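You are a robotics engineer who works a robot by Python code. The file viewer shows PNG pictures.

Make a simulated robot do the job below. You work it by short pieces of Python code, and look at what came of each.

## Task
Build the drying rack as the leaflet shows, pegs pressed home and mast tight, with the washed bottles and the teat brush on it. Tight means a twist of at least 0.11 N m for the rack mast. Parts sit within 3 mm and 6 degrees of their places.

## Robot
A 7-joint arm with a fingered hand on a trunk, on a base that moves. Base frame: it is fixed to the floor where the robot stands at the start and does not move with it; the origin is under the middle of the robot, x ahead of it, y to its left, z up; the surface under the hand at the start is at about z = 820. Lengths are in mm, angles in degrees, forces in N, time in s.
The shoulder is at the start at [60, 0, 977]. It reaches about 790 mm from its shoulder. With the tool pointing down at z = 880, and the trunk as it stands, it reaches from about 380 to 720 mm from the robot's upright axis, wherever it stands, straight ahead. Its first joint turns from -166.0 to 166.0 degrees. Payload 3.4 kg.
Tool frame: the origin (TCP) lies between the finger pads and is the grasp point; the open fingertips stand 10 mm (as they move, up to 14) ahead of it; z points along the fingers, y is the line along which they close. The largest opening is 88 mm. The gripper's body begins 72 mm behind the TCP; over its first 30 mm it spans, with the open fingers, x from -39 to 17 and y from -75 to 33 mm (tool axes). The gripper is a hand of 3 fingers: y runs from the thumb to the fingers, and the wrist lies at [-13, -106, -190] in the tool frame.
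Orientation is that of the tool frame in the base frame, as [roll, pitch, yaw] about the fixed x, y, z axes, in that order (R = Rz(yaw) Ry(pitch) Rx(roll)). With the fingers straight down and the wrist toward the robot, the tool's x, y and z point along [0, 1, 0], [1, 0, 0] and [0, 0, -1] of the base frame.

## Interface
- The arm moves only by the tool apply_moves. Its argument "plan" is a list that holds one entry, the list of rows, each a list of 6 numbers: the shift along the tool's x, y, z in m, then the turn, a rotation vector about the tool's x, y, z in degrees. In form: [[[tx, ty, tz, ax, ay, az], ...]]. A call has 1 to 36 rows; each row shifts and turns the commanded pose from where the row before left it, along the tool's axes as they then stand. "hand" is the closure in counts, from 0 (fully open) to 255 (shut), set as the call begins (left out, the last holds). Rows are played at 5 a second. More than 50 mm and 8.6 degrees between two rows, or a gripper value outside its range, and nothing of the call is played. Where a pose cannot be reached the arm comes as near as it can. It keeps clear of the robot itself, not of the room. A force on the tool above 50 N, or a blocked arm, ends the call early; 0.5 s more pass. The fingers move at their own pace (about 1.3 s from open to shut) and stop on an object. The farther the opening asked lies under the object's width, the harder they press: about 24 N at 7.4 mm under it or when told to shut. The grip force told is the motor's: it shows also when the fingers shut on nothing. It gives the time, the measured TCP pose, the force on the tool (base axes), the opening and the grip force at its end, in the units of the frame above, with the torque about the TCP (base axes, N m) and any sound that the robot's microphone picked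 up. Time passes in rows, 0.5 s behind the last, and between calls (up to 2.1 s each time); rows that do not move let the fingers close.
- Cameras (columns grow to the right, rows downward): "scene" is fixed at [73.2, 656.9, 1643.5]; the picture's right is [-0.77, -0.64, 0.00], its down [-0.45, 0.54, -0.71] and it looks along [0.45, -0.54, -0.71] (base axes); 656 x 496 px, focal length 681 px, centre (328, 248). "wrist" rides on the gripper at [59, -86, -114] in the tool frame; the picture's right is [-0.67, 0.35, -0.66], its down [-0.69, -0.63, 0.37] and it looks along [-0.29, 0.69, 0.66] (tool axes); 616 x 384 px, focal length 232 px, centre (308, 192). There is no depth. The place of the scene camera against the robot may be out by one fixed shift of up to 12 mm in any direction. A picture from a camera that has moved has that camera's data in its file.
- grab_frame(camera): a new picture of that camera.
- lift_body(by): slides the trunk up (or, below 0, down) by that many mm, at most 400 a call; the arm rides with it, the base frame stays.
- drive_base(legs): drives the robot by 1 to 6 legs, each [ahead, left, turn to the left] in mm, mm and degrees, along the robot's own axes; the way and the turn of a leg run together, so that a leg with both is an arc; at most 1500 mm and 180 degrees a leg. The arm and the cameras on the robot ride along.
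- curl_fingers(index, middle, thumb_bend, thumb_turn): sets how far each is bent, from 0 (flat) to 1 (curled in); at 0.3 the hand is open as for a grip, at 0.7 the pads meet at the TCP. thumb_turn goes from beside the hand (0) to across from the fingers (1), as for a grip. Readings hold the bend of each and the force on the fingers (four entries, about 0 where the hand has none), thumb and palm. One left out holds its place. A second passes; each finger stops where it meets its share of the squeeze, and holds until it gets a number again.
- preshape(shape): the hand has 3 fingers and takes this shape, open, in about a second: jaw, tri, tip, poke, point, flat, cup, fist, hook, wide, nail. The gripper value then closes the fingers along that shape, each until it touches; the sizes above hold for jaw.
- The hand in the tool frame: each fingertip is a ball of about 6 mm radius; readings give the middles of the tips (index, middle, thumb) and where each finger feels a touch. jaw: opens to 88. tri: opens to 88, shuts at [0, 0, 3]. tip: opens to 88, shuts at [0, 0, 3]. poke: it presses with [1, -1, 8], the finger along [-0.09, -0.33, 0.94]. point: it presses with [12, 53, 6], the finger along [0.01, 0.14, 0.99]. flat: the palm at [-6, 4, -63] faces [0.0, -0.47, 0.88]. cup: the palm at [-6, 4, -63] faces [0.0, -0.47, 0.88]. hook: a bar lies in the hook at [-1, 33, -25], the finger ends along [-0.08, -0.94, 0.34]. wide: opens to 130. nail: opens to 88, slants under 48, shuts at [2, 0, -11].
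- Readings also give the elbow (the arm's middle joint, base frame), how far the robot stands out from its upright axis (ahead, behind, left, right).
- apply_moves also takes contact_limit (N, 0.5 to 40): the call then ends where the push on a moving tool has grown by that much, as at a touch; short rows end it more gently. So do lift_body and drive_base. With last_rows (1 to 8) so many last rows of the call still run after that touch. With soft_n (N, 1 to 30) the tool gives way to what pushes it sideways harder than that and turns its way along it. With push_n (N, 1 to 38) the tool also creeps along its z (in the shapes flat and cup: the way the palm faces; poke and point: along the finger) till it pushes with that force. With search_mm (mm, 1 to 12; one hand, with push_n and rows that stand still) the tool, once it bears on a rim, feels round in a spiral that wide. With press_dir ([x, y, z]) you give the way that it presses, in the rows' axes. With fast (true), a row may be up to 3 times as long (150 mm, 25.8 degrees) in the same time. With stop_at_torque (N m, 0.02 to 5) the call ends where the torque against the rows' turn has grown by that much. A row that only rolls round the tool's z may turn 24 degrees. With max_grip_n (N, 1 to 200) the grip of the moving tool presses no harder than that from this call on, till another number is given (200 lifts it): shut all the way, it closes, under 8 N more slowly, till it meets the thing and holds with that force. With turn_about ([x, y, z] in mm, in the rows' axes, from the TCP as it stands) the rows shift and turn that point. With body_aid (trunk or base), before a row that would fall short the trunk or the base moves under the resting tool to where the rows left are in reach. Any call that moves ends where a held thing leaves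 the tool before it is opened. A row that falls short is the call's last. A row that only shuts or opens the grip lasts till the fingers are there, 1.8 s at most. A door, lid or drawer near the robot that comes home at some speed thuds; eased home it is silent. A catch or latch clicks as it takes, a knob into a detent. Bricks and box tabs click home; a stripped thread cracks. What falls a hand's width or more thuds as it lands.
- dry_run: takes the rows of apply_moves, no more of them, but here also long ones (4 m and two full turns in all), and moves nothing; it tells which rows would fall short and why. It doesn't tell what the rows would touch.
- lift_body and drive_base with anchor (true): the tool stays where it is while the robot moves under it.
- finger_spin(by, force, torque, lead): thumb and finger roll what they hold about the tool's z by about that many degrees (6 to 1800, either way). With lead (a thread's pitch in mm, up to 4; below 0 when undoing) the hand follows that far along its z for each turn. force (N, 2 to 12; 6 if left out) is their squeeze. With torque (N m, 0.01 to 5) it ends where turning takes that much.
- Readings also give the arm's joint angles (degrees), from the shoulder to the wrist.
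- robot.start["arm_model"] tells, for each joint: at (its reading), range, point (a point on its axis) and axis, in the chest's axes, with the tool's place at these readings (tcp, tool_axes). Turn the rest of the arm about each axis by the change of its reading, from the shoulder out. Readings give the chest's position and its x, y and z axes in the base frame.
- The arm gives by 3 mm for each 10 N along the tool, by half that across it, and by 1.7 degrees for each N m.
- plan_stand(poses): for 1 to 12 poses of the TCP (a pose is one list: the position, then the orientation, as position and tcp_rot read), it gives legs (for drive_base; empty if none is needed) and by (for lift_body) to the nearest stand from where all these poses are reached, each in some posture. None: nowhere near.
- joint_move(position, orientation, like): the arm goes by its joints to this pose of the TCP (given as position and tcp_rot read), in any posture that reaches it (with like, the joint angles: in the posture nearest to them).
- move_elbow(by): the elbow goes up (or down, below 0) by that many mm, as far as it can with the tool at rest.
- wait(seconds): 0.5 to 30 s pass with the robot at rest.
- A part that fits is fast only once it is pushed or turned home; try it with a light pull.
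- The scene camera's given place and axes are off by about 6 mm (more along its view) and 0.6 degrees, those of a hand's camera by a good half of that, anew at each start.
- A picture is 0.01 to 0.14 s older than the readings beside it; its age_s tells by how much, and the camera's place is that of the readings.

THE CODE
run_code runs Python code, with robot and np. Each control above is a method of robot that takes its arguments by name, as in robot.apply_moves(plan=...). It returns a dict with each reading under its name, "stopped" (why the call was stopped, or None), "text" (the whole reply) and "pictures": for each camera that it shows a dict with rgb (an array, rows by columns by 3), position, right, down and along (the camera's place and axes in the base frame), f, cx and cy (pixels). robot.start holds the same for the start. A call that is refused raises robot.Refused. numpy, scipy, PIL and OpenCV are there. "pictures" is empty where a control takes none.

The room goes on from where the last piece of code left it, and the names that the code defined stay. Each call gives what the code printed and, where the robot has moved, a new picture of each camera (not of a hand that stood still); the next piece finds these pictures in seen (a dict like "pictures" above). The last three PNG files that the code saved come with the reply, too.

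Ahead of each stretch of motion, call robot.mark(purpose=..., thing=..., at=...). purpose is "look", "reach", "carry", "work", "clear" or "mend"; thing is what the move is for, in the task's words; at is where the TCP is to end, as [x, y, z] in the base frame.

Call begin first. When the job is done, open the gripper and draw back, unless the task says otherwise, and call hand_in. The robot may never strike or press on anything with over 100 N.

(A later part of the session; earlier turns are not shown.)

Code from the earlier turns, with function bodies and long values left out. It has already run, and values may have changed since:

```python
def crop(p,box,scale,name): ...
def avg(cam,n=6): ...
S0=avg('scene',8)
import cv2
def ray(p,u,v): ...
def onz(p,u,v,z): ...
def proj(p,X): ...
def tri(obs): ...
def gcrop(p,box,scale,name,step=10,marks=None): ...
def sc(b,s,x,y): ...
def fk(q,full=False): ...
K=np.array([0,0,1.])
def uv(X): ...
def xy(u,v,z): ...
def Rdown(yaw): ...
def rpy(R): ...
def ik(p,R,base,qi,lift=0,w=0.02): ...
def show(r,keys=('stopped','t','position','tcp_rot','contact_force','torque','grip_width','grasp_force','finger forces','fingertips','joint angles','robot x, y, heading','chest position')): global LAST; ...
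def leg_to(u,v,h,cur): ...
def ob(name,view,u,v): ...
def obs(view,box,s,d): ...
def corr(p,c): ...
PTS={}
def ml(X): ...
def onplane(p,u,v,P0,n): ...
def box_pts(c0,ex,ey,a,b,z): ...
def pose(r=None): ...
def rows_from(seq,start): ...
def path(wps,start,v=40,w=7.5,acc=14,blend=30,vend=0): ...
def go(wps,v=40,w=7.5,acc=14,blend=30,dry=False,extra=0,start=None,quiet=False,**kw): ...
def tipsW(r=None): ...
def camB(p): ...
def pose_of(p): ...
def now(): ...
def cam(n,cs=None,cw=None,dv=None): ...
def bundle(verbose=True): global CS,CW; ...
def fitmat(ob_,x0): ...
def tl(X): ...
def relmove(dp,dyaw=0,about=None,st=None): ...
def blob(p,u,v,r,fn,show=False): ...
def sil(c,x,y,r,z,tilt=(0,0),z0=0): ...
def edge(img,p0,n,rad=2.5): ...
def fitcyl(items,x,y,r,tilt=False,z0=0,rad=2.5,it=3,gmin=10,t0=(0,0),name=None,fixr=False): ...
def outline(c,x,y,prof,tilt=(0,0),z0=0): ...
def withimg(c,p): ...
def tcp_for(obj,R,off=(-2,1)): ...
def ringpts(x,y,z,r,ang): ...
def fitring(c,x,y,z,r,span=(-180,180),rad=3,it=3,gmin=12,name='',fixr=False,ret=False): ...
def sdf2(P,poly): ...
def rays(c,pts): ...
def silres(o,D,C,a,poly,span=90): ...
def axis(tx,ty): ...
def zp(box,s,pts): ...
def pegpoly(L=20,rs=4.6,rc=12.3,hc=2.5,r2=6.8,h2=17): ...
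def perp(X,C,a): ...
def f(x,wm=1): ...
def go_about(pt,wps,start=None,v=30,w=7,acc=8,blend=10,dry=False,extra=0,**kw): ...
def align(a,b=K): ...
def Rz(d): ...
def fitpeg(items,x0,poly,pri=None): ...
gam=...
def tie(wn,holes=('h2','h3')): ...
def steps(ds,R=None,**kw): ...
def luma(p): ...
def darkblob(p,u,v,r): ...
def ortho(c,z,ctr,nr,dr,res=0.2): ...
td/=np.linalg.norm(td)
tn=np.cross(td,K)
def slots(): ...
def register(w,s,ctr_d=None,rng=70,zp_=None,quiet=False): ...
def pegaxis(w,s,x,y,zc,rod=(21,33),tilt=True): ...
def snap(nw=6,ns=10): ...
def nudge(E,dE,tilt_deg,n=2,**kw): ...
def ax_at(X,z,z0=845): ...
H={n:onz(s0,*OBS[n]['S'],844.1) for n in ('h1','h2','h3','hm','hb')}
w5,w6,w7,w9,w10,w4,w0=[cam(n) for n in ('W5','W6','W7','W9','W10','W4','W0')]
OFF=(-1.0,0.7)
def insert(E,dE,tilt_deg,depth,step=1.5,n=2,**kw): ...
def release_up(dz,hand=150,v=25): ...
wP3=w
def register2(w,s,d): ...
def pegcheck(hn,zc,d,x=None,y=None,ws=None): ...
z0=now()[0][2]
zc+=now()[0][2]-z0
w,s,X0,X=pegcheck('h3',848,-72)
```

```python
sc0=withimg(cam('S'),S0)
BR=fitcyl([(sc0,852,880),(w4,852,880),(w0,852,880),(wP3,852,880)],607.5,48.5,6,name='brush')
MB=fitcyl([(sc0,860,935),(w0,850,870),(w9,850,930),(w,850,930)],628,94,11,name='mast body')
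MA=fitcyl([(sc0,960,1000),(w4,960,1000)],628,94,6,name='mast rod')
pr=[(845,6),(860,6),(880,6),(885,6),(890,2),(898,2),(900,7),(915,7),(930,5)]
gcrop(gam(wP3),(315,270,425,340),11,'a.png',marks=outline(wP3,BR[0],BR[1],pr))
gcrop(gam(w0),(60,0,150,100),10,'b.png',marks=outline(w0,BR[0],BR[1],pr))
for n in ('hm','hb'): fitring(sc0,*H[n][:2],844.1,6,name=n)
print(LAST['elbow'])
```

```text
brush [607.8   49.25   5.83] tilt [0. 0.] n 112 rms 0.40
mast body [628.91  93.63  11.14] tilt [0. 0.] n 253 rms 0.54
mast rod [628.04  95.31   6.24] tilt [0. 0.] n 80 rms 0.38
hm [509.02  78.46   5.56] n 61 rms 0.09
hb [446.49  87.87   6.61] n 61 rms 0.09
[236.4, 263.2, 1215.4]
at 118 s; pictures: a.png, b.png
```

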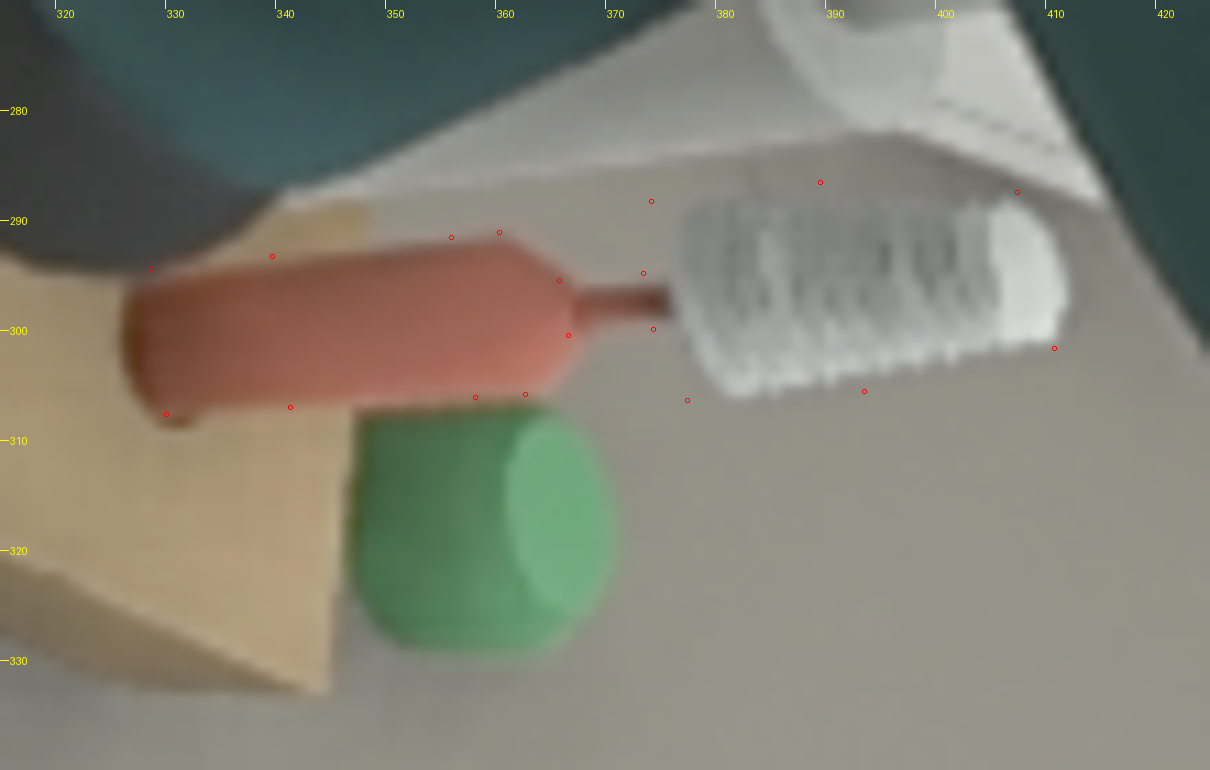

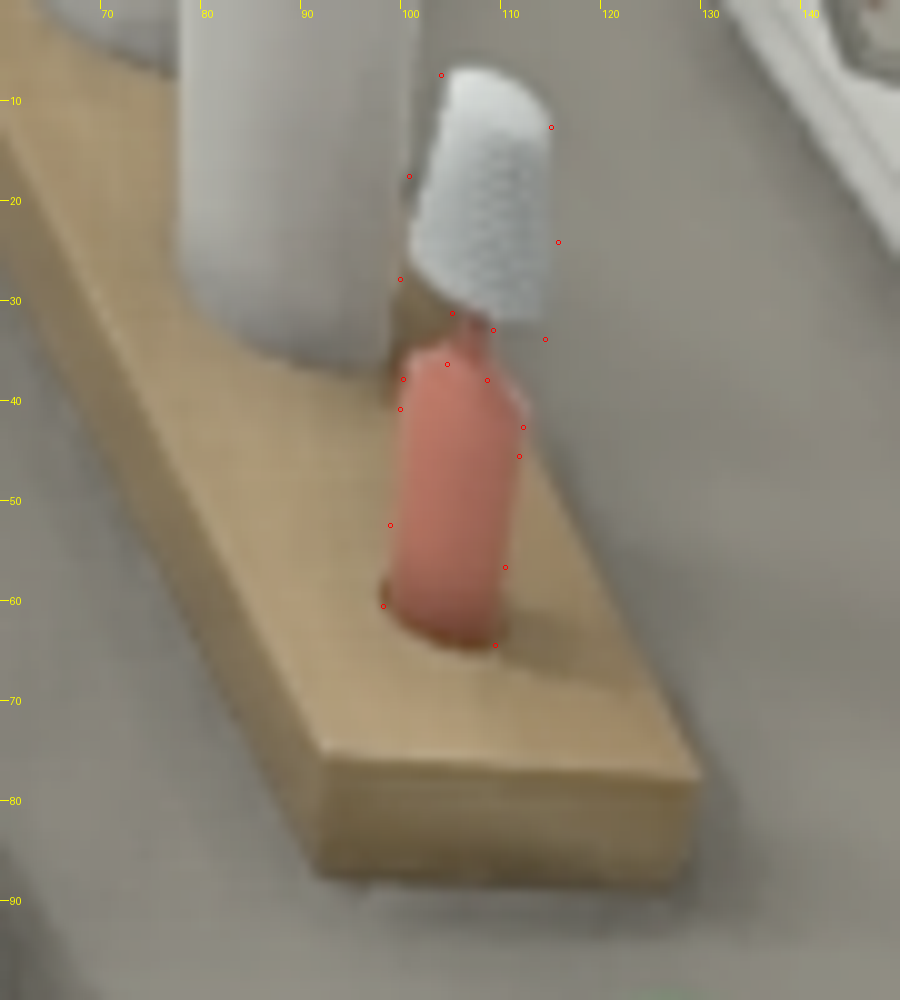

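```python
robot.mark(purpose='clear',thing='third peg',at=[513,170,958])
release_up(53)
Rp=Rdown(-14);g=tcp_for(BR,Rp,OFF)
robot.mark(purpose='reach',thing='teat brush',at=[float(g[0]),float(g[1]),879])
st=now()
r=go([([535,72,962],Rp),(g+[0,0,955],Rp),(g+[0,0,879],Rp)],start=st,v=36,acc=8,blend=14)
w,s,n=snap()
X=fitcyl([(w,850,860)],BR[0],BR[1],5.7,name='now');p,R=now();print(R.T@(np.r_[BR[:2],p[2]]-p),R.T@(np.r_[X[:2],p[2]]-p))
gcrop(gam(w),(200,160,380,310),6,'a.png',marks=list(proj(w,tipsW()))+outline(w,BR[0],BR[1],pr))
```

```text
t: 121.5 | position: [512.4, 169.6, 955.5] | tcp_rot: [178.9, 0.4, 142.0] | contact_force: [-0.1, -0.2, 0.1] | torque: [0.0, -0.03, 0.05] | grip_width: 35.6 | grasp_force: 0.1 | finger forces: [0.0, 0.0, 0.0, 0.0, 0.0, 0.0] | fingertips: [[5.2, 24.0, 2.8], [-9.6, 24.4, 3.3], [-0.4, -24.3, 1.9]] | joint angles: [-12.9, 13.5, -36.3, 100.3, 48.2, 74.6, -104.9] | joints allow a turn about the tool's z of: [60.0, -80.0] | robot x, y, heading: [74.4, 300.6, -14.2] | chest position: [73.6, 301.3, 976.1]
t: 125.4 | position: [607.5, 50.8, 879.0] | tcp_rot: [-179.7, 0.2, 76.1] | contact_force: [0.1, -0.4, 0.0] | torque: [-0.08, -0.01, 0.03] | grip_width: 35.6 | grasp_force: 0.1 | finger forces: [0.0, 0.0, 0.0, 0.1, 0.1, 0.0] | fingertips: [[5.2, 24.0, 2.8], [-9.6, 24.4, 3.3], [-0.4, -24.3, 1.9]] | joint angles: [-9.6, 30.2, -34.1, 93.6, 51.3, 33.4, -53.0] | joints allow a turn about the tool's z of: [120.0, -80.0] | robot x, y, heading: [74.4, 300.6, -14.2] | chest position: [73.9, 301.3, 975.7]
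   rows 18 err [0.1 0.4 0. ]
now [608.06  49.51   6.09] tilt [0. 0.] n 10 rms 0.09
[-1.5  1.1 -0. ] [-1.2  1.3 -0. ]
at 125 s; pictures: scene, wrist, a.png
```

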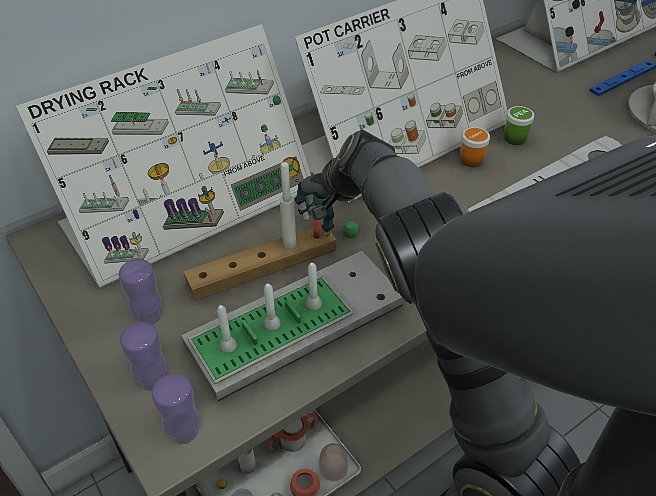

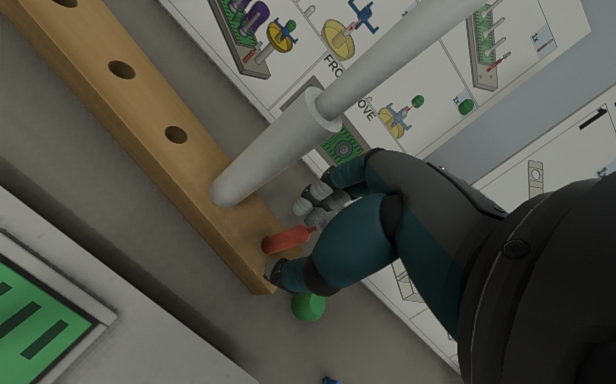

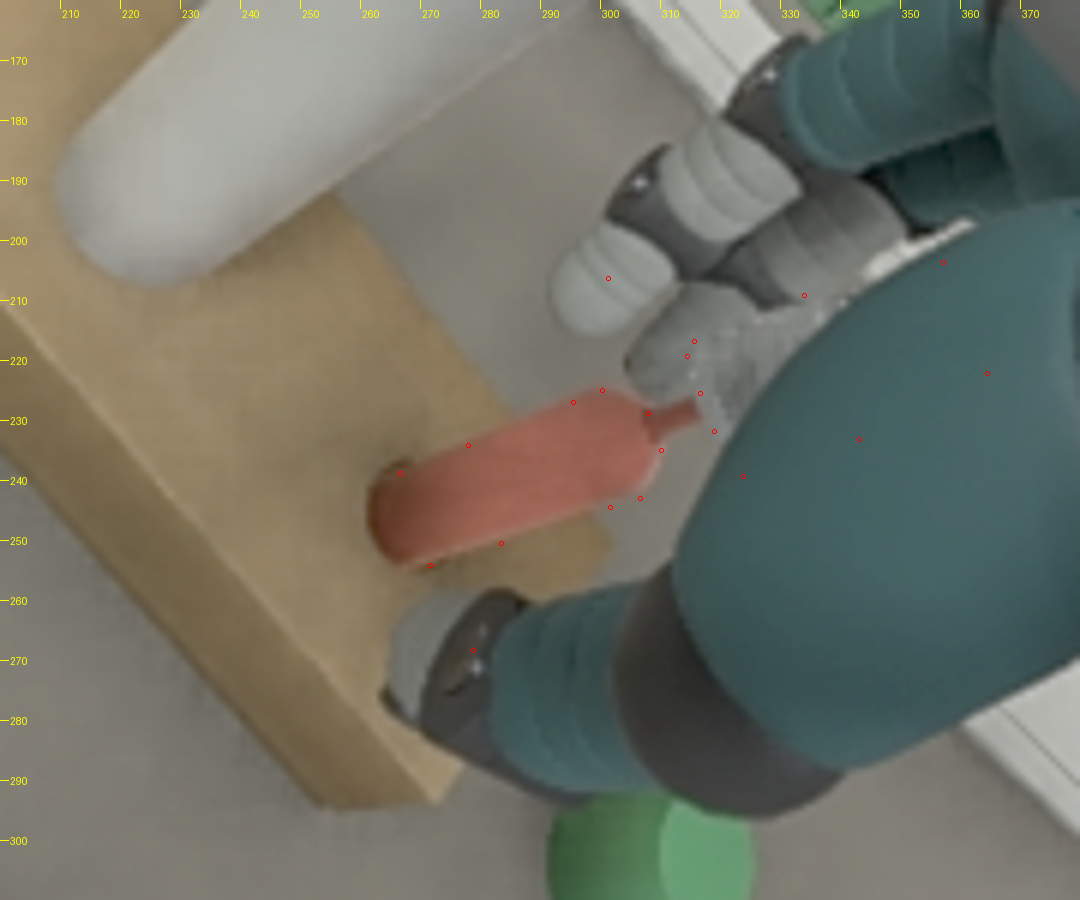

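```python
wBR=w
r=steps([[0,0,0],[0,0,0],[0,0,0]],hand=244)
zg=now()[0][2];print(zg)
assert r['grip_width']>4 and min(r['finger forces'][0],r['finger forces'][4])>1
Ri=Rdown(40);g=tcp_for(H['hb'],Ri,OFF)
robot.mark(purpose='carry',thing='teat brush',at=[float(g[0]),float(g[1]),880])
st=now();p,R=st
wps=[(p+[0,0,42],R),(p+[-50,8,44],Rdown(-8)),(g+[0,0,zg+40],Ri),(g+[0,0,zg+29],Ri)]
r=go(wps,start=st,v=32,acc=7,blend=12)
w,s,n=snap()
h=H['hb']
for c,nm,sz,k in((w,'a.png',50,9),(s,'b.png',35,13)):
    u,v=proj(c,h+[0,0,15]).astype(int)
    gcrop(gam(c,0.7),(u-sz,v-sz,u+sz,v+sz),k,nm,marks=list(proj(c,ringpts(*h,6.6,np.arange(0,6.28,.3)))))
```

```text
t: 127.6 | position: [607.4, 50.9, 879.2] | tcp_rot: [-179.7, 0.2, 76.1] | contact_force: [-0.2, 0.2, -0.2] | mean force: [0.05, 0.1, 0.03] | torque: [0.01, -0.06, 0.01] | grip_width: 6.1 | grasp_force: 6.8 | finger forces: [5.4, 2.2, 0.0, 0.1, 6.5, 0.0] | fingertips: [[5.0, 7.8, 2.3], [-8.5, 9.0, 2.3], [-0.6, -7.8, 1.9]] | touch: [[1.9, 5.0, 2.4], [-6.5, 5.6, 1.3], [-1.8, -4.2, 2.2]] | joint angles: [-9.6, 30.2, -34.1, 93.6, 51.3, 33.4, -53.1] | joints allow a turn about the tool's z of: [120.0, -80.0] | robot x, y, heading: [74.4, 300.6, -14.2] | chest position: [73.9, 301.3, 975.7]
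878.3253767193679
t: 131.0 | position: [444.9, 87.8, 906.9] | tcp_rot: [179.8, -0.1, 130.0] | contact_force: [0.5, -0.5, -0.4] | torque: [0.0, 0.04, 0.01] | grip_width: 7.1 | grasp_force: 11.3 | finger forces: [5.1, 4.7, 0.0, 0.0, 7.2, 0.1] | fingertips: [[6.9, 5.2, 1.7], [-10.5, 10.1, 1.6], [0.2, -7.2, 1.0]] | touch: [[1.3, 4.2, 1.5], [-7.1, 7.1, 2.3], [-1.7, -3.8, 1.8]] | joint angles: [6.2, 12.6, -31.7, 109.8, 47.7, 69.4, -113.2] | joints allow a turn about the tool's z of: [60.0, -130.0] | robot x, y, heading: [74.4, 300.6, -14.2] | chest position: [73.5, 301.2, 975.7]
   rows 14 err [-0.4 -0.4 -0.4]
at 131 s; pictures: scene, wrist, a.png, b.png
```

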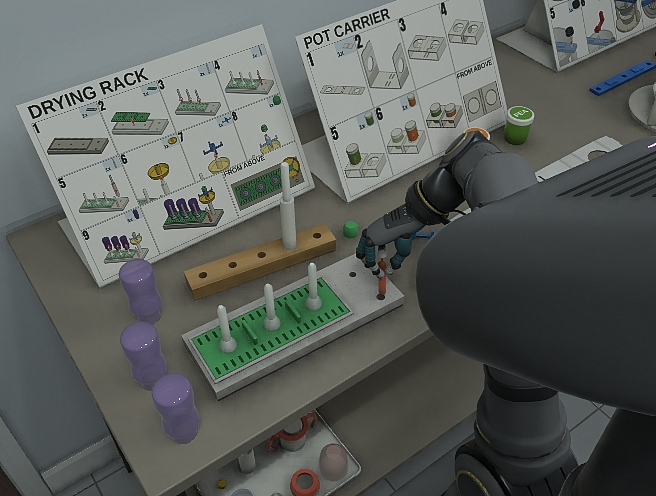

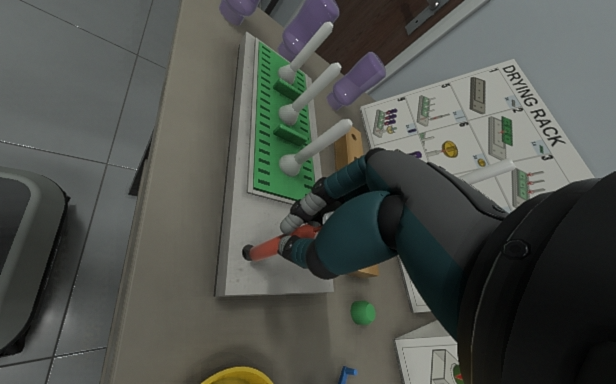

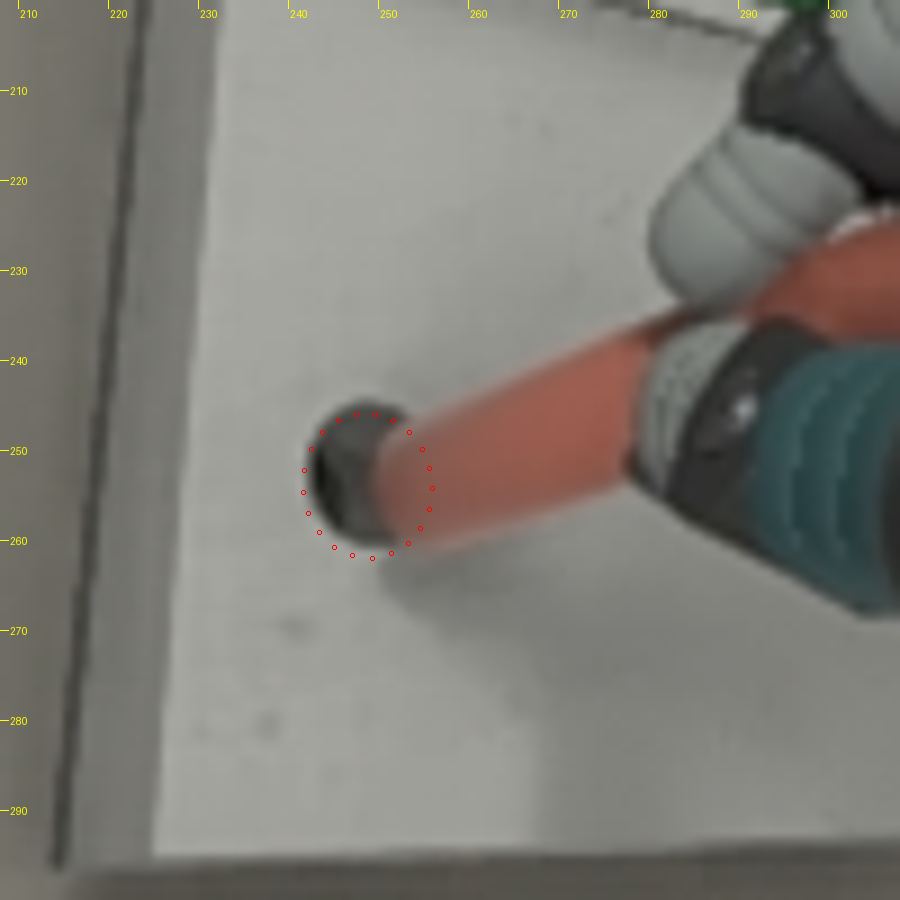

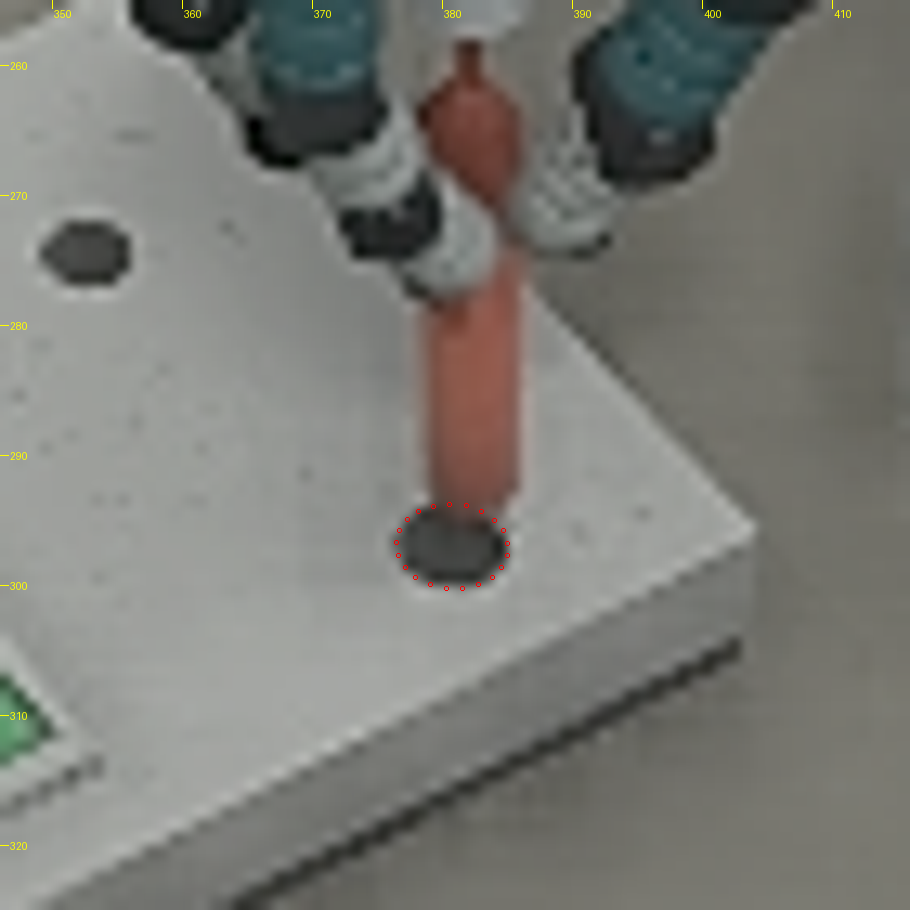

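```python
def reg_hole(w,h,r,span=(-110,110)):
    X=fitring(w,h[0],h[1],h[2],r,span=span,fixr=True);w=dict(w);w['position']=w['position']+np.r_[h[:2]-X[:2],0];return w
h=H['hb'];wr=reg_hole(w,h,6.6)
X0=fitcyl([(wr,856,882),(s,858,884)],445,86,5.7,rad=3);X=fitcyl([(wr,856,882),(s,858,884)],*X0[:3],tilt=True,z0=848)
print(X0[:2]-h[:2],X[:2]-h[:2])
pr=[(z,5.7) for z in (850,860,870,880,912)]
for c,nm,sz,k in((wr,'a.png',50,9),(s,'b.png',35,13)):
    u,v=proj(c,h+[0,0,15]).astype(int)
    gcrop(gam(c,0.7),(u-sz,v-sz,u+sz,v+sz),k,nm,marks=outline(c,X[0],X[1],pr,X[3:],848)+list(proj(c,ringpts(*h,6.6,np.arange(0,6.28,.3)))))
```

```text
[447.11  88.75   6.6 ] n 37 rms 0.20
 [447.18  85.28   5.55] tilt [0. 0.] n 52 rms 0.32
 [446.17  85.16   5.56] tilt [2.5  0.29] n 52 rms 0.30
[ 0.7 -2.6] [-0.3 -2.7]
at 131 s; pictures: a.png, b.png
```

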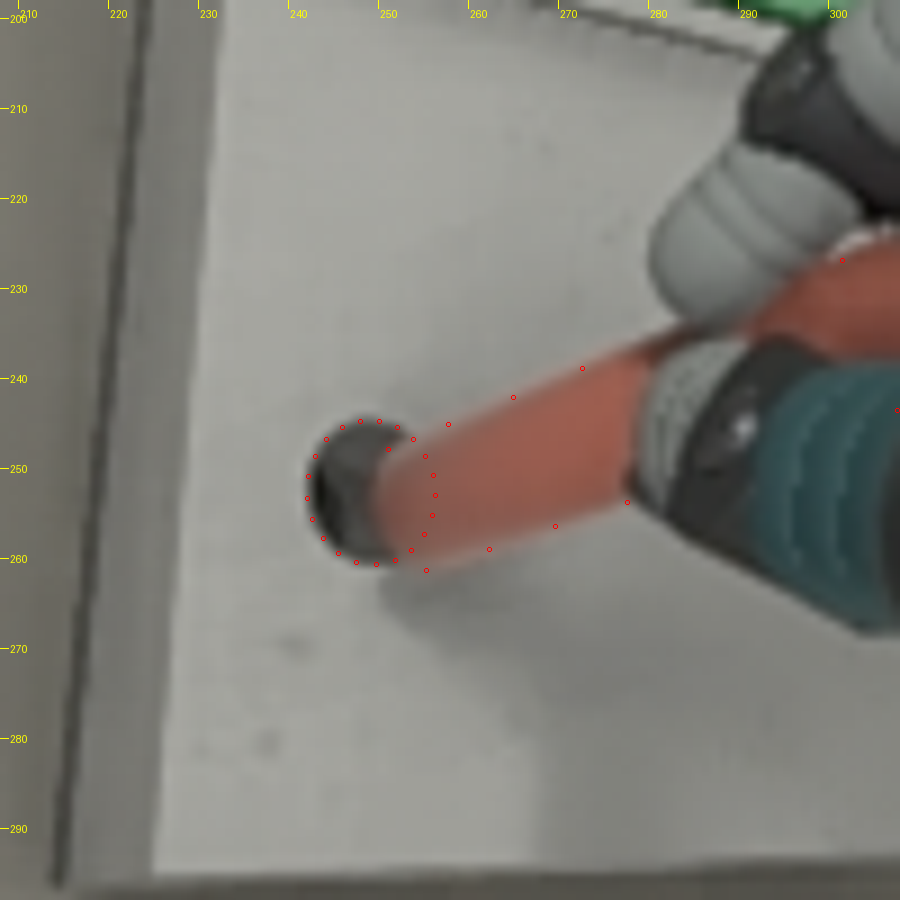

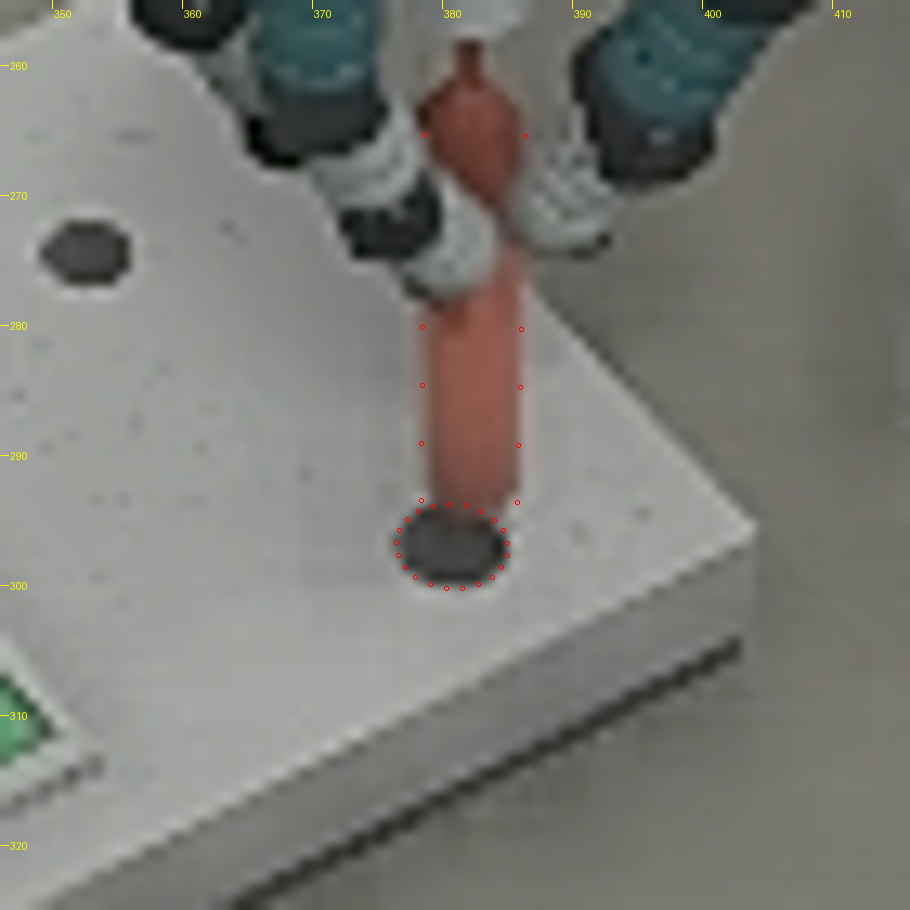

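```python
z0=now()[0][2]
r=steps([[-0.1,2.4,-1],[0,0,-2.5],[0,0,-2],[0,0,-2]]+[[0,0,-2.5]]*11,contact_limit=3)
print(now()[0][2]-z0,now()[0][2]-zg)
w,s,n=snap()
for c,nm,sz,k in((w,'a.png',50,9),(s,'b.png',35,13)):
    u,v=proj(c,h+[0,0,15]).astype(int)
    gcrop(gam(c,0.7),(u-sz,v-sz,u+sz,v+sz),k,nm,marks=list(proj(c,ringpts(*h,6.6,np.arange(0,6.28,.3)))))
```

```text
t: 134.3 | position: [445.1, 90.9, 882.1] | tcp_rot: [179.8, -0.1, 130.0] | contact_force: [-1.1, 0.7, -0.4] | torque: [0.01, 0.04, -0.01] | grip_width: 6.4 | grasp_force: 9.6 | finger forces: [7.3, 6.4, 0.0, 0.0, 6.4, 0.0] | fingertips: [[5.3, 5.2, 3.2], [-9.5, 8.6, 1.8], [1.3, -8.6, 2.3]] | touch: [[2.3, 3.2, 2.9], [-6.6, 6.0, 2.5], [-1.1, -4.2, 2.3]] | joint angles: [3.9, 15.5, -34.2, 112.1, 51.0, 67.3, -117.5] | joints allow a turn about the tool's z of: [50.0, -140.0] | robot x, y, heading: [74.4, 300.6, -14.2] | chest position: [74.2, 303.1, 975.5] | stopped in row 14: the force on the tool changed by as much as was asked; the commanded pose now lies on the row's line, as far along as the tool got
-25.451515483285675 3.0041283152335154
at 134 s; pictures: scene, wrist, a.png, b.png
```

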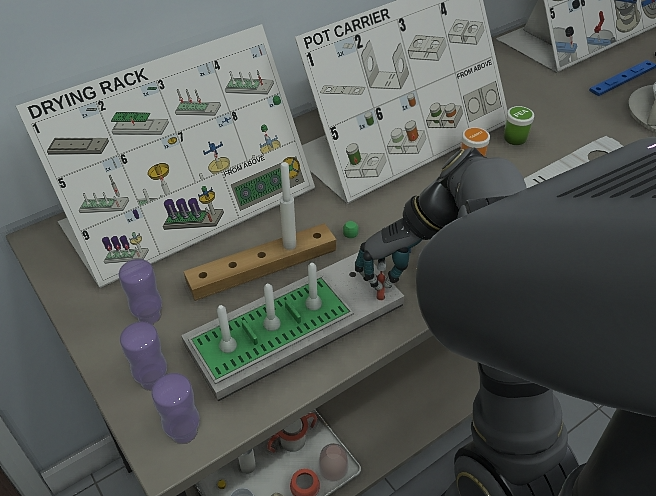

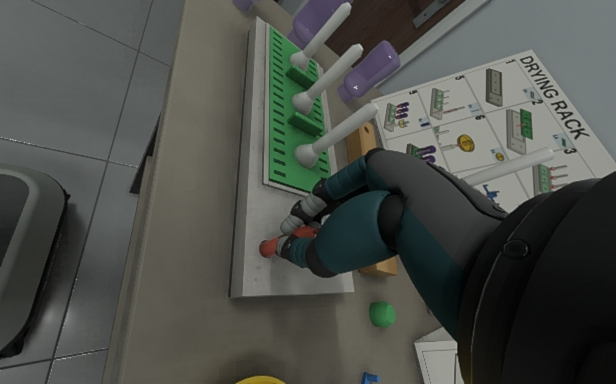

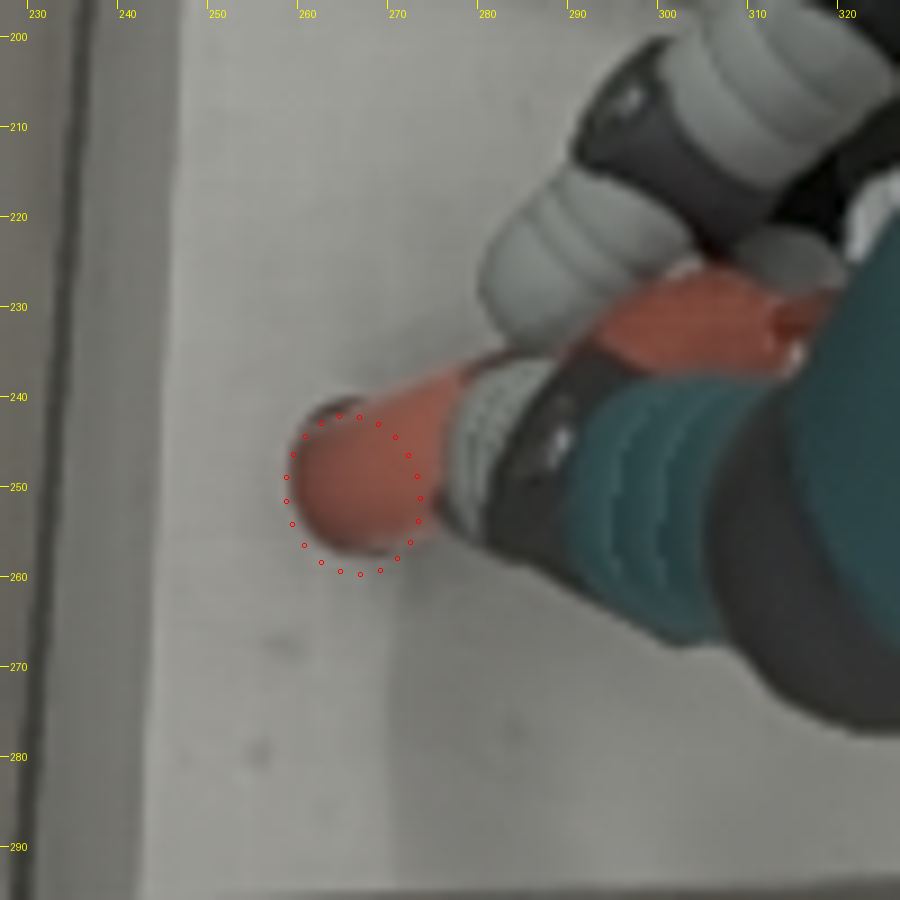

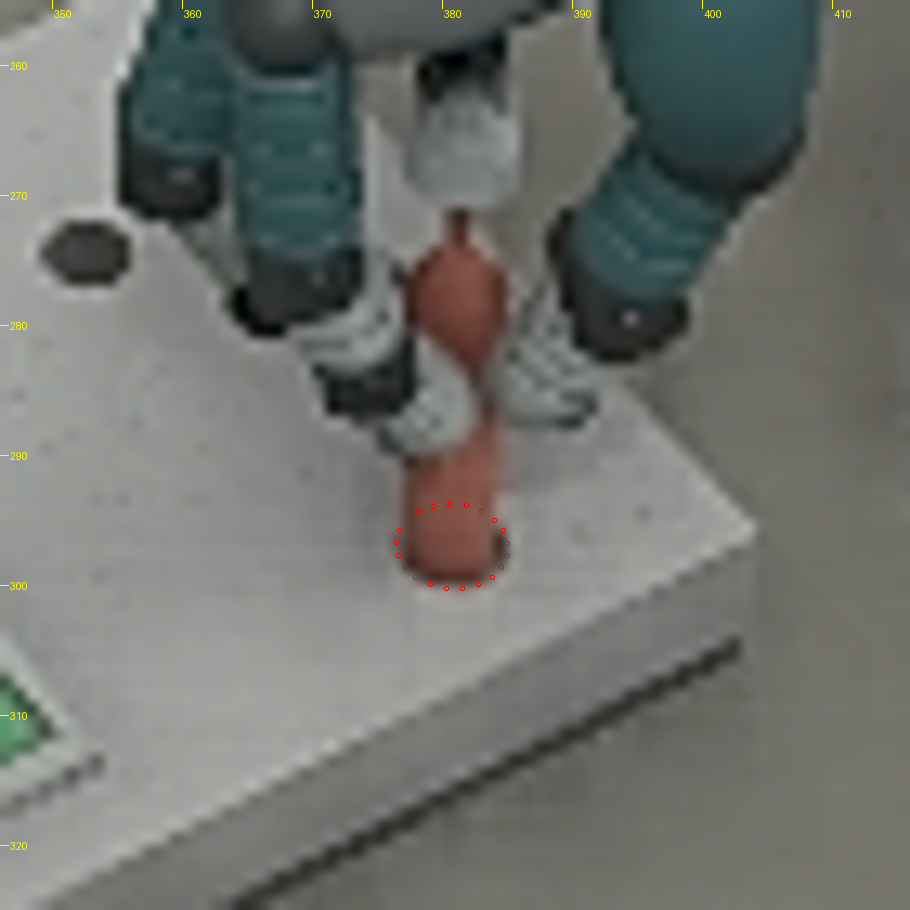

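```python
MB=fitcyl([(sc0,860,935),(w0,850,870),(w9,850,930),(wBR,850,935)],*MB[:3],name='mast body')
MA=fitcyl([(sc0,960,1000),(w4,960,1000),(wBR,955,995)],*MA[:3],name='mast rod')
robot.mark(purpose='clear',thing='teat brush',at=[445,91,955])
release_up(72,v=30)
Rp=Rdown(32);g=tcp_for(MA,Rp,OFF)
robot.mark(purpose='reach',thing='rack mast',at=[float(g[0]),float(g[1]),975])
st=now()
r=go([([520,92,1030],Rp),(g+[0,0,1042],Rp),(g+[0,0,975],Rp)],start=st,v=36,acc=8,blend=14)
w,s,n=snap()
X=fitcyl([(w,860,935)],MB[0],MB[1],11,name='now');p,R=now();print(R.T@(np.r_[MA[:2],p[2]]-p),R.T@(np.r_[X[:2],p[2]]-p))
gcrop(gam(w),(190,160,370,310),6,'a.png',marks=list(proj(w,tipsW()))+outline(w,MA[0],MA[1],[(z,6) for z in (950,960,980,1000)]+[(z,11) for z in (846,900,945)]))
gcrop(gam(s),(330,220,420,320),9,'b.png')
```

```text
mast body [628.98  95.73  11.16] tilt [0. 0.] n 256 rms 0.56
mast rod [627.9   96.29   5.94] tilt [0. 0.] n 117 rms 0.44
t: 137.2 | position: [446.3, 91.1, 952.4] | tcp_rot: [179.8, -0.1, 130.0] | contact_force: [0.2, 0.2, -0.2] | torque: [0.02, -0.02, 0.01] | grip_width: 36.1 | grasp_force: 0.1 | finger forces: [0.0, 0.1, 0.0, 0.0, 0.0, 0.0] | fingertips: [[4.9, 23.3, 3.5], [-9.9, 24.0, 3.4], [-0.1, -24.9, 2.3]] | joint angles: [2.6, 8.3, -34.7, 105.6, 43.9, 74.3, -106.3] | joints allow a turn about the tool's z of: [240.0, -100.0] | robot x, y, heading: [74.4, 300.6, -14.2] | chest position: [74.2, 303.1, 975.6]
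t: 140.0 | position: [626.8, 97.7, 975.7] | tcp_rot: [179.9, -0.1, 122.2] | contact_force: [0.5, -0.3, 0.6] | torque: [-0.03, 0.0, -0.03] | grip_width: 36.1 | grasp_force: 0.1 | finger forces: [0.0, 0.0, 0.0, 0.0, 0.0, 0.1] | fingertips: [[4.9, 23.3, 3.5], [-9.9, 24.0, 3.4], [-0.1, -24.9, 2.3]] | joint angles: [0.7, 36.5, -29.0, 63.9, 53.6, 74.8, -80.2] | joints allow a turn about the tool's z of: [150.0, -30.0] | robot x, y, heading: [74.4, 300.6, -14.2] | chest position: [74.6, 303.0, 975.4]
   rows 12 err [0.  0.9 0.7]
now [628.89  95.09  11.12] tilt [0. 0.] n 74 rms 0.17
[-1.3  0.3 -0. ] [-2.8  0.5 -0. ]
at 140 s; pictures: scene, wrist, a.png, b.png
```

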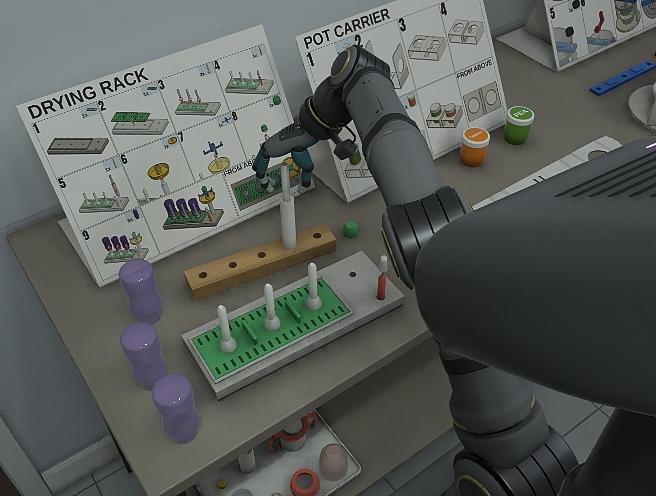

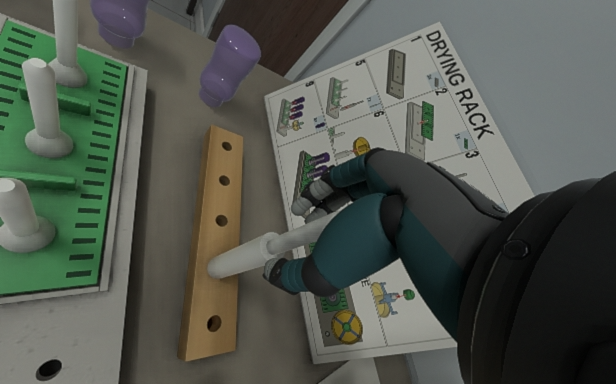

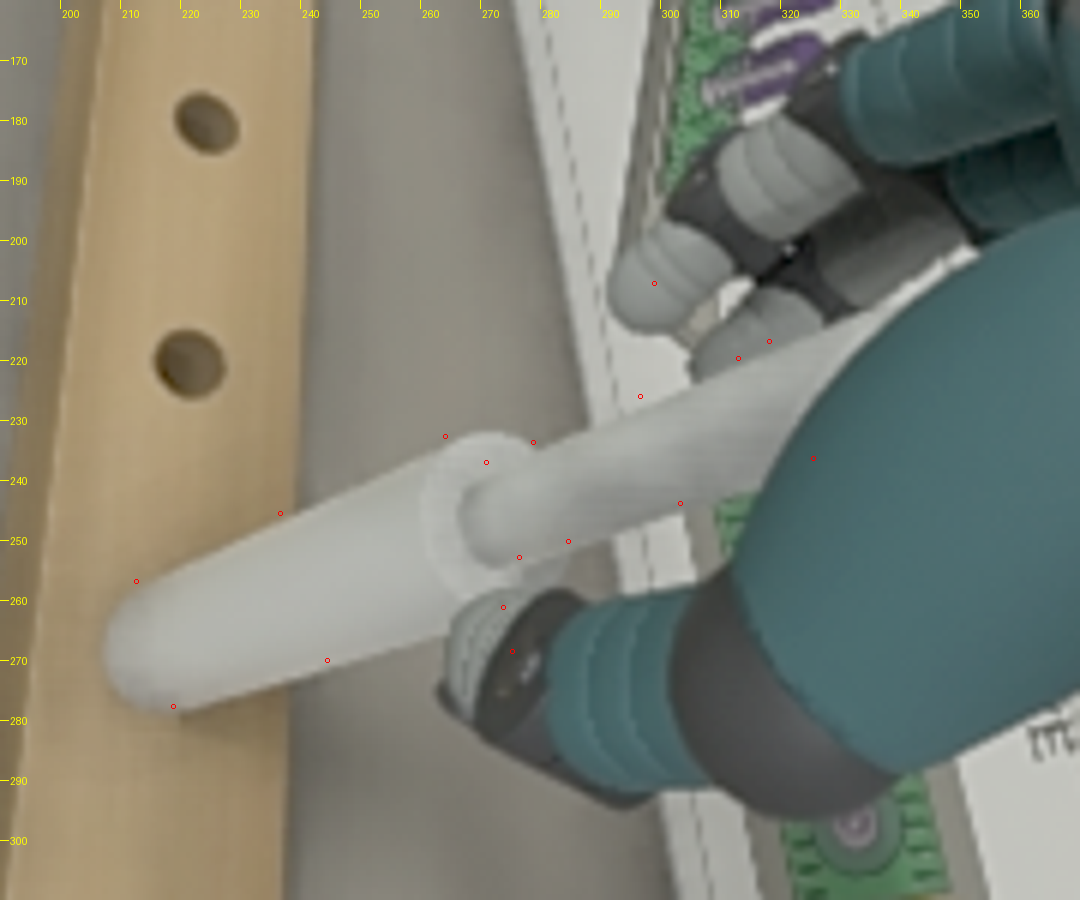

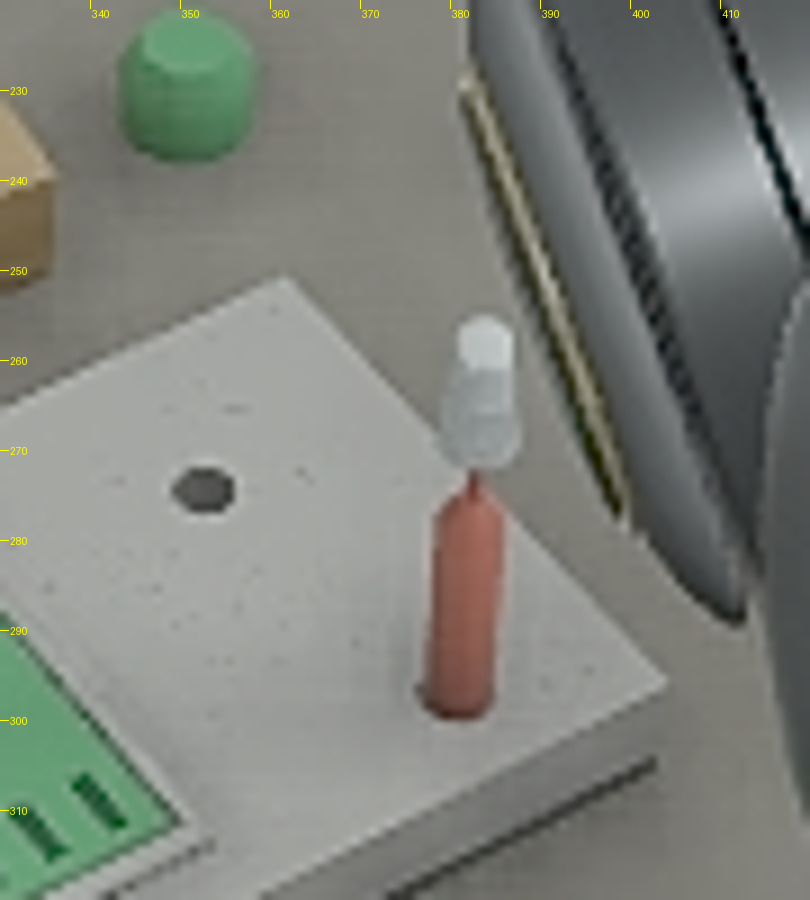

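```python
wMA=w
p,R=now();d=R@np.array([-1.5,-0.3,0])
r=steps([d,[0,0,0],[0,0,0],[0,0,0],[0,0,0]],hand=243)
zg=now()[0][2];print(zg)
assert r['grip_width']>5 and min(r['finger forces'][0],r['finger forces'][4])>1
Ri=Rdown(55);g=tcp_for(H['hm'],Ri,OFF)
robot.mark(purpose='carry',thing='rack mast',at=[float(g[0]),float(g[1]),988])
st=now();p,R=st
wps=[(p+[0,0,42],R),(g+[0,0,zg+40],Ri),(g+[0,0,zg+27],Ri)]
r=go(wps,start=st,v=24,acc=5,blend=10)
w,s,n=snap()
h=H['hm']
for c,nm,sz,k in((w,'a.png',55,8),(s,'b.png',40,12)):
    u,v=proj(c,h+[0,0,40]).astype(int)
    gcrop(gam(c,0.8),(u-sz,v-sz,u+sz,v+sz),k,nm,marks=list(proj(c,ringpts(*h,5.6,np.arange(0,6.28,.3)))))
```

```text
t: 141.6 | position: [627.9, 94.9, 974.6] | tcp_rot: [179.9, -0.1, 122.2] | contact_force: [-0.8, -0.4, -0.3] | mean force: [0.15, 0.29, 0.24] | torque: [0.04, -0.02, -0.04] | grip_width: 7.2 | grasp_force: 14.7 | finger forces: [22.2, 17.6, 0.1, 0.0, 16.9, 0.0] | fingertips: [[3.5, 12.5, 3.3], [-8.5, 3.8, 0.7], [1.7, -5.6, 0.1]] | touch: [[2.5, 9.0, 2.7], [-5.6, 3.6, 3.1], [1.5, -2.0, 1.4]] | joint angles: [1.0, 36.9, -28.9, 63.4, 53.8, 74.9, -80.2] | joints allow a turn about the tool's z of: [150.0, -30.0] | robot x, y, heading: [74.4, 300.6, -14.2] | chest position: [74.7, 303.0, 975.4]
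974.1674408292547
t: 144.6 | position: [508.1, 78.2, 1001.5] | tcp_rot: [-179.9, -0.1, 145.0] | contact_force: [-0.2, -0.4, -0.6] | torque: [0.0, 0.04, -0.01] | grip_width: 7.3 | grasp_force: 7.4 | finger forces: [7.9, 4.5, 0.1, 0.0, 4.7, 0.0] | fingertips: [[5.5, 9.0, 2.7], [-9.6, 6.8, 3.3], [0.1, -8.4, 2.1]] | touch: [[4.3, 6.9, 3.4], [-4.8, 4.3, 3.2], [-0.5, -3.8, 1.6]] | joint angles: [9.5, 24.8, -26.9, 75.2, 46.6, 92.8, -106.2] | joints allow a turn about the tool's z of: [210.0, -30.0] | robot x, y, heading: [74.4, 300.6, -14.2] | chest position: [74.4, 303.0, 975.4]
   rows 12 err [ 0.3 -0.2  0.3]
at 145 s; pictures: scene, wrist, a.png, b.png
```

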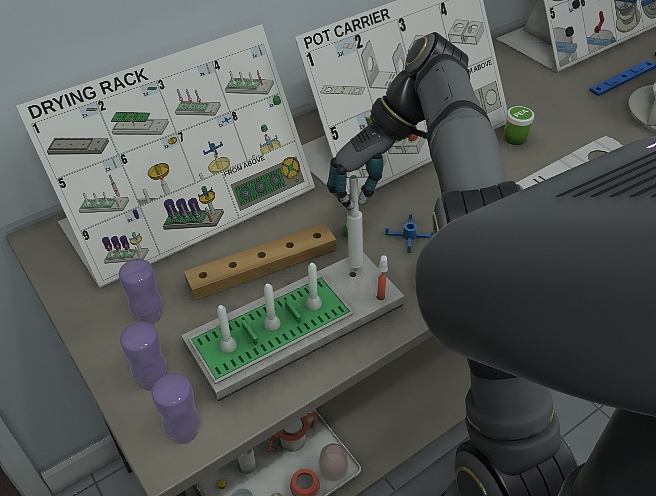

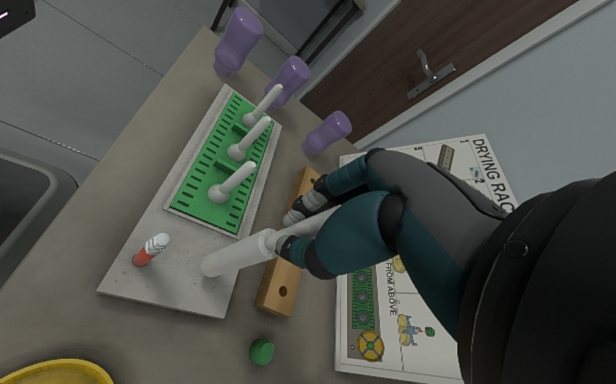

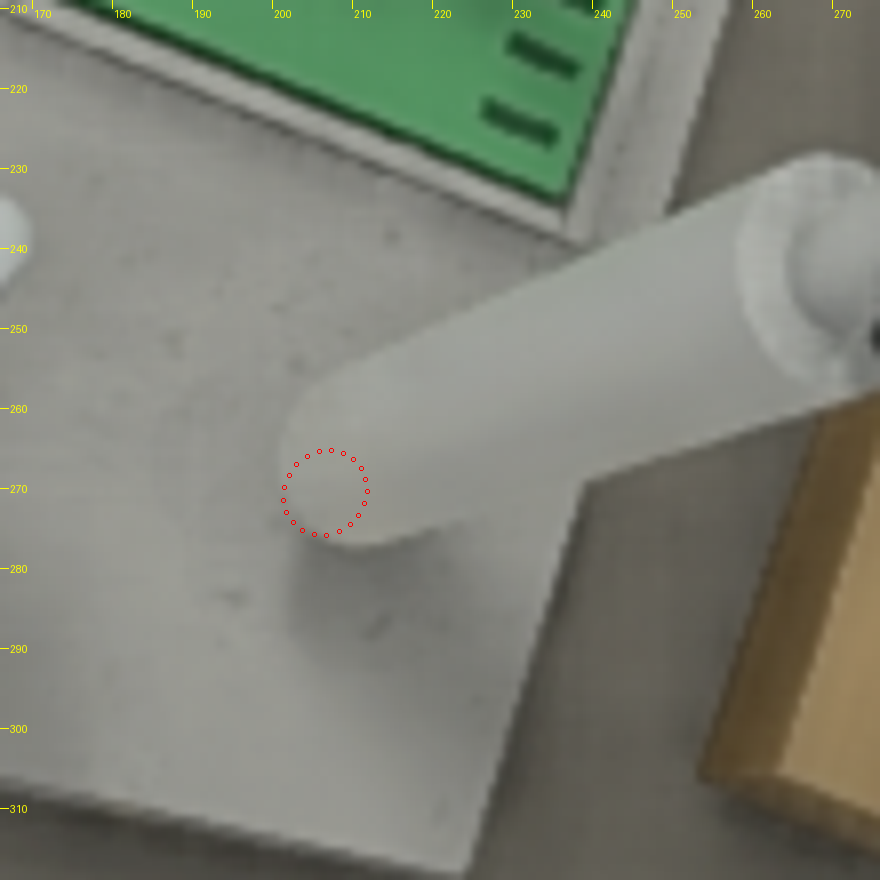

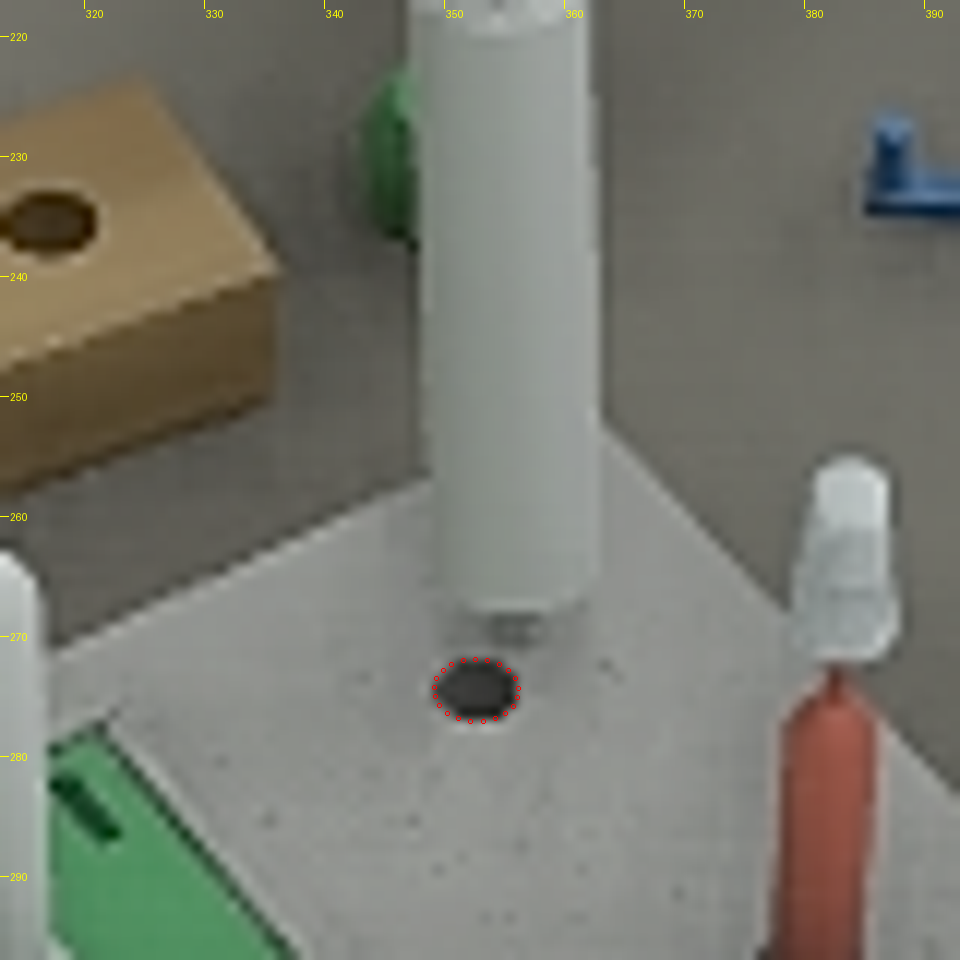

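```python
def mastcheck(zb,ws=None,x=None,y=None,t0=(0,0)):
    w,s=snap()[:2] if ws is None else ws
    h=H['hm'];w=register2(w,s,-72)
    x=h[0] if x is None else x;y=h[1] if y is None else y
    X=fitcyl([(w,zb+6,zb+92),(s,zb+4,zb+95)],x,y,11,tilt=True,z0=845,rad=4,it=4,gmin=6,t0=t0)
    print('offset at tray',X[:2]-h[:2],'top',ax_at(X,zb+130))
    pr=[(zb,11),(zb+30,11),(zb+60,11),(zb+100,11),(zb+110,6),(zb+160,6)]
    for c,nm,sz,k in((w,'a.png',60,7),(s,'b.png',55,9)):
        u,v=proj(c,h+[0,0,70]).astype(int)
        gcrop(gam(c,0.8),(u-sz,v-sz,u+sz,v+sz),k,nm,marks=outline(c,X[0],X[1],pr,X[3:],845)+list(proj(c,ringpts(*h,5.6,np.arange(0,6.28,.3))))+list(proj(c,[PTS['tFR']*[1,1,0]+K*844.5])))
    return w,s,X
zb=845+now()[0][2]-zg;print(zb)
w,s,X=mastcheck(zb,(w,s),504,77,t0=(0.03,0.01))
```

```text
871.9478391842508
coarse [0.1 1.8 0. ] 0.93
registered on 13 slots [ 0.28  0.22 -0.68  0.    0.01  0.01] rms px 0.09
registered on 13 slots [ 0.05  0.05 -0.16  0.01  0.    0.01] rms px 0.09
 [502.62  76.82  11.17] tilt [2.69 0.68] n 167 rms 0.33
offset at tray [-6.4 -1.6] top [ 510.    78.7 1001.9]
at 145 s; pictures: a.png, b.png
```

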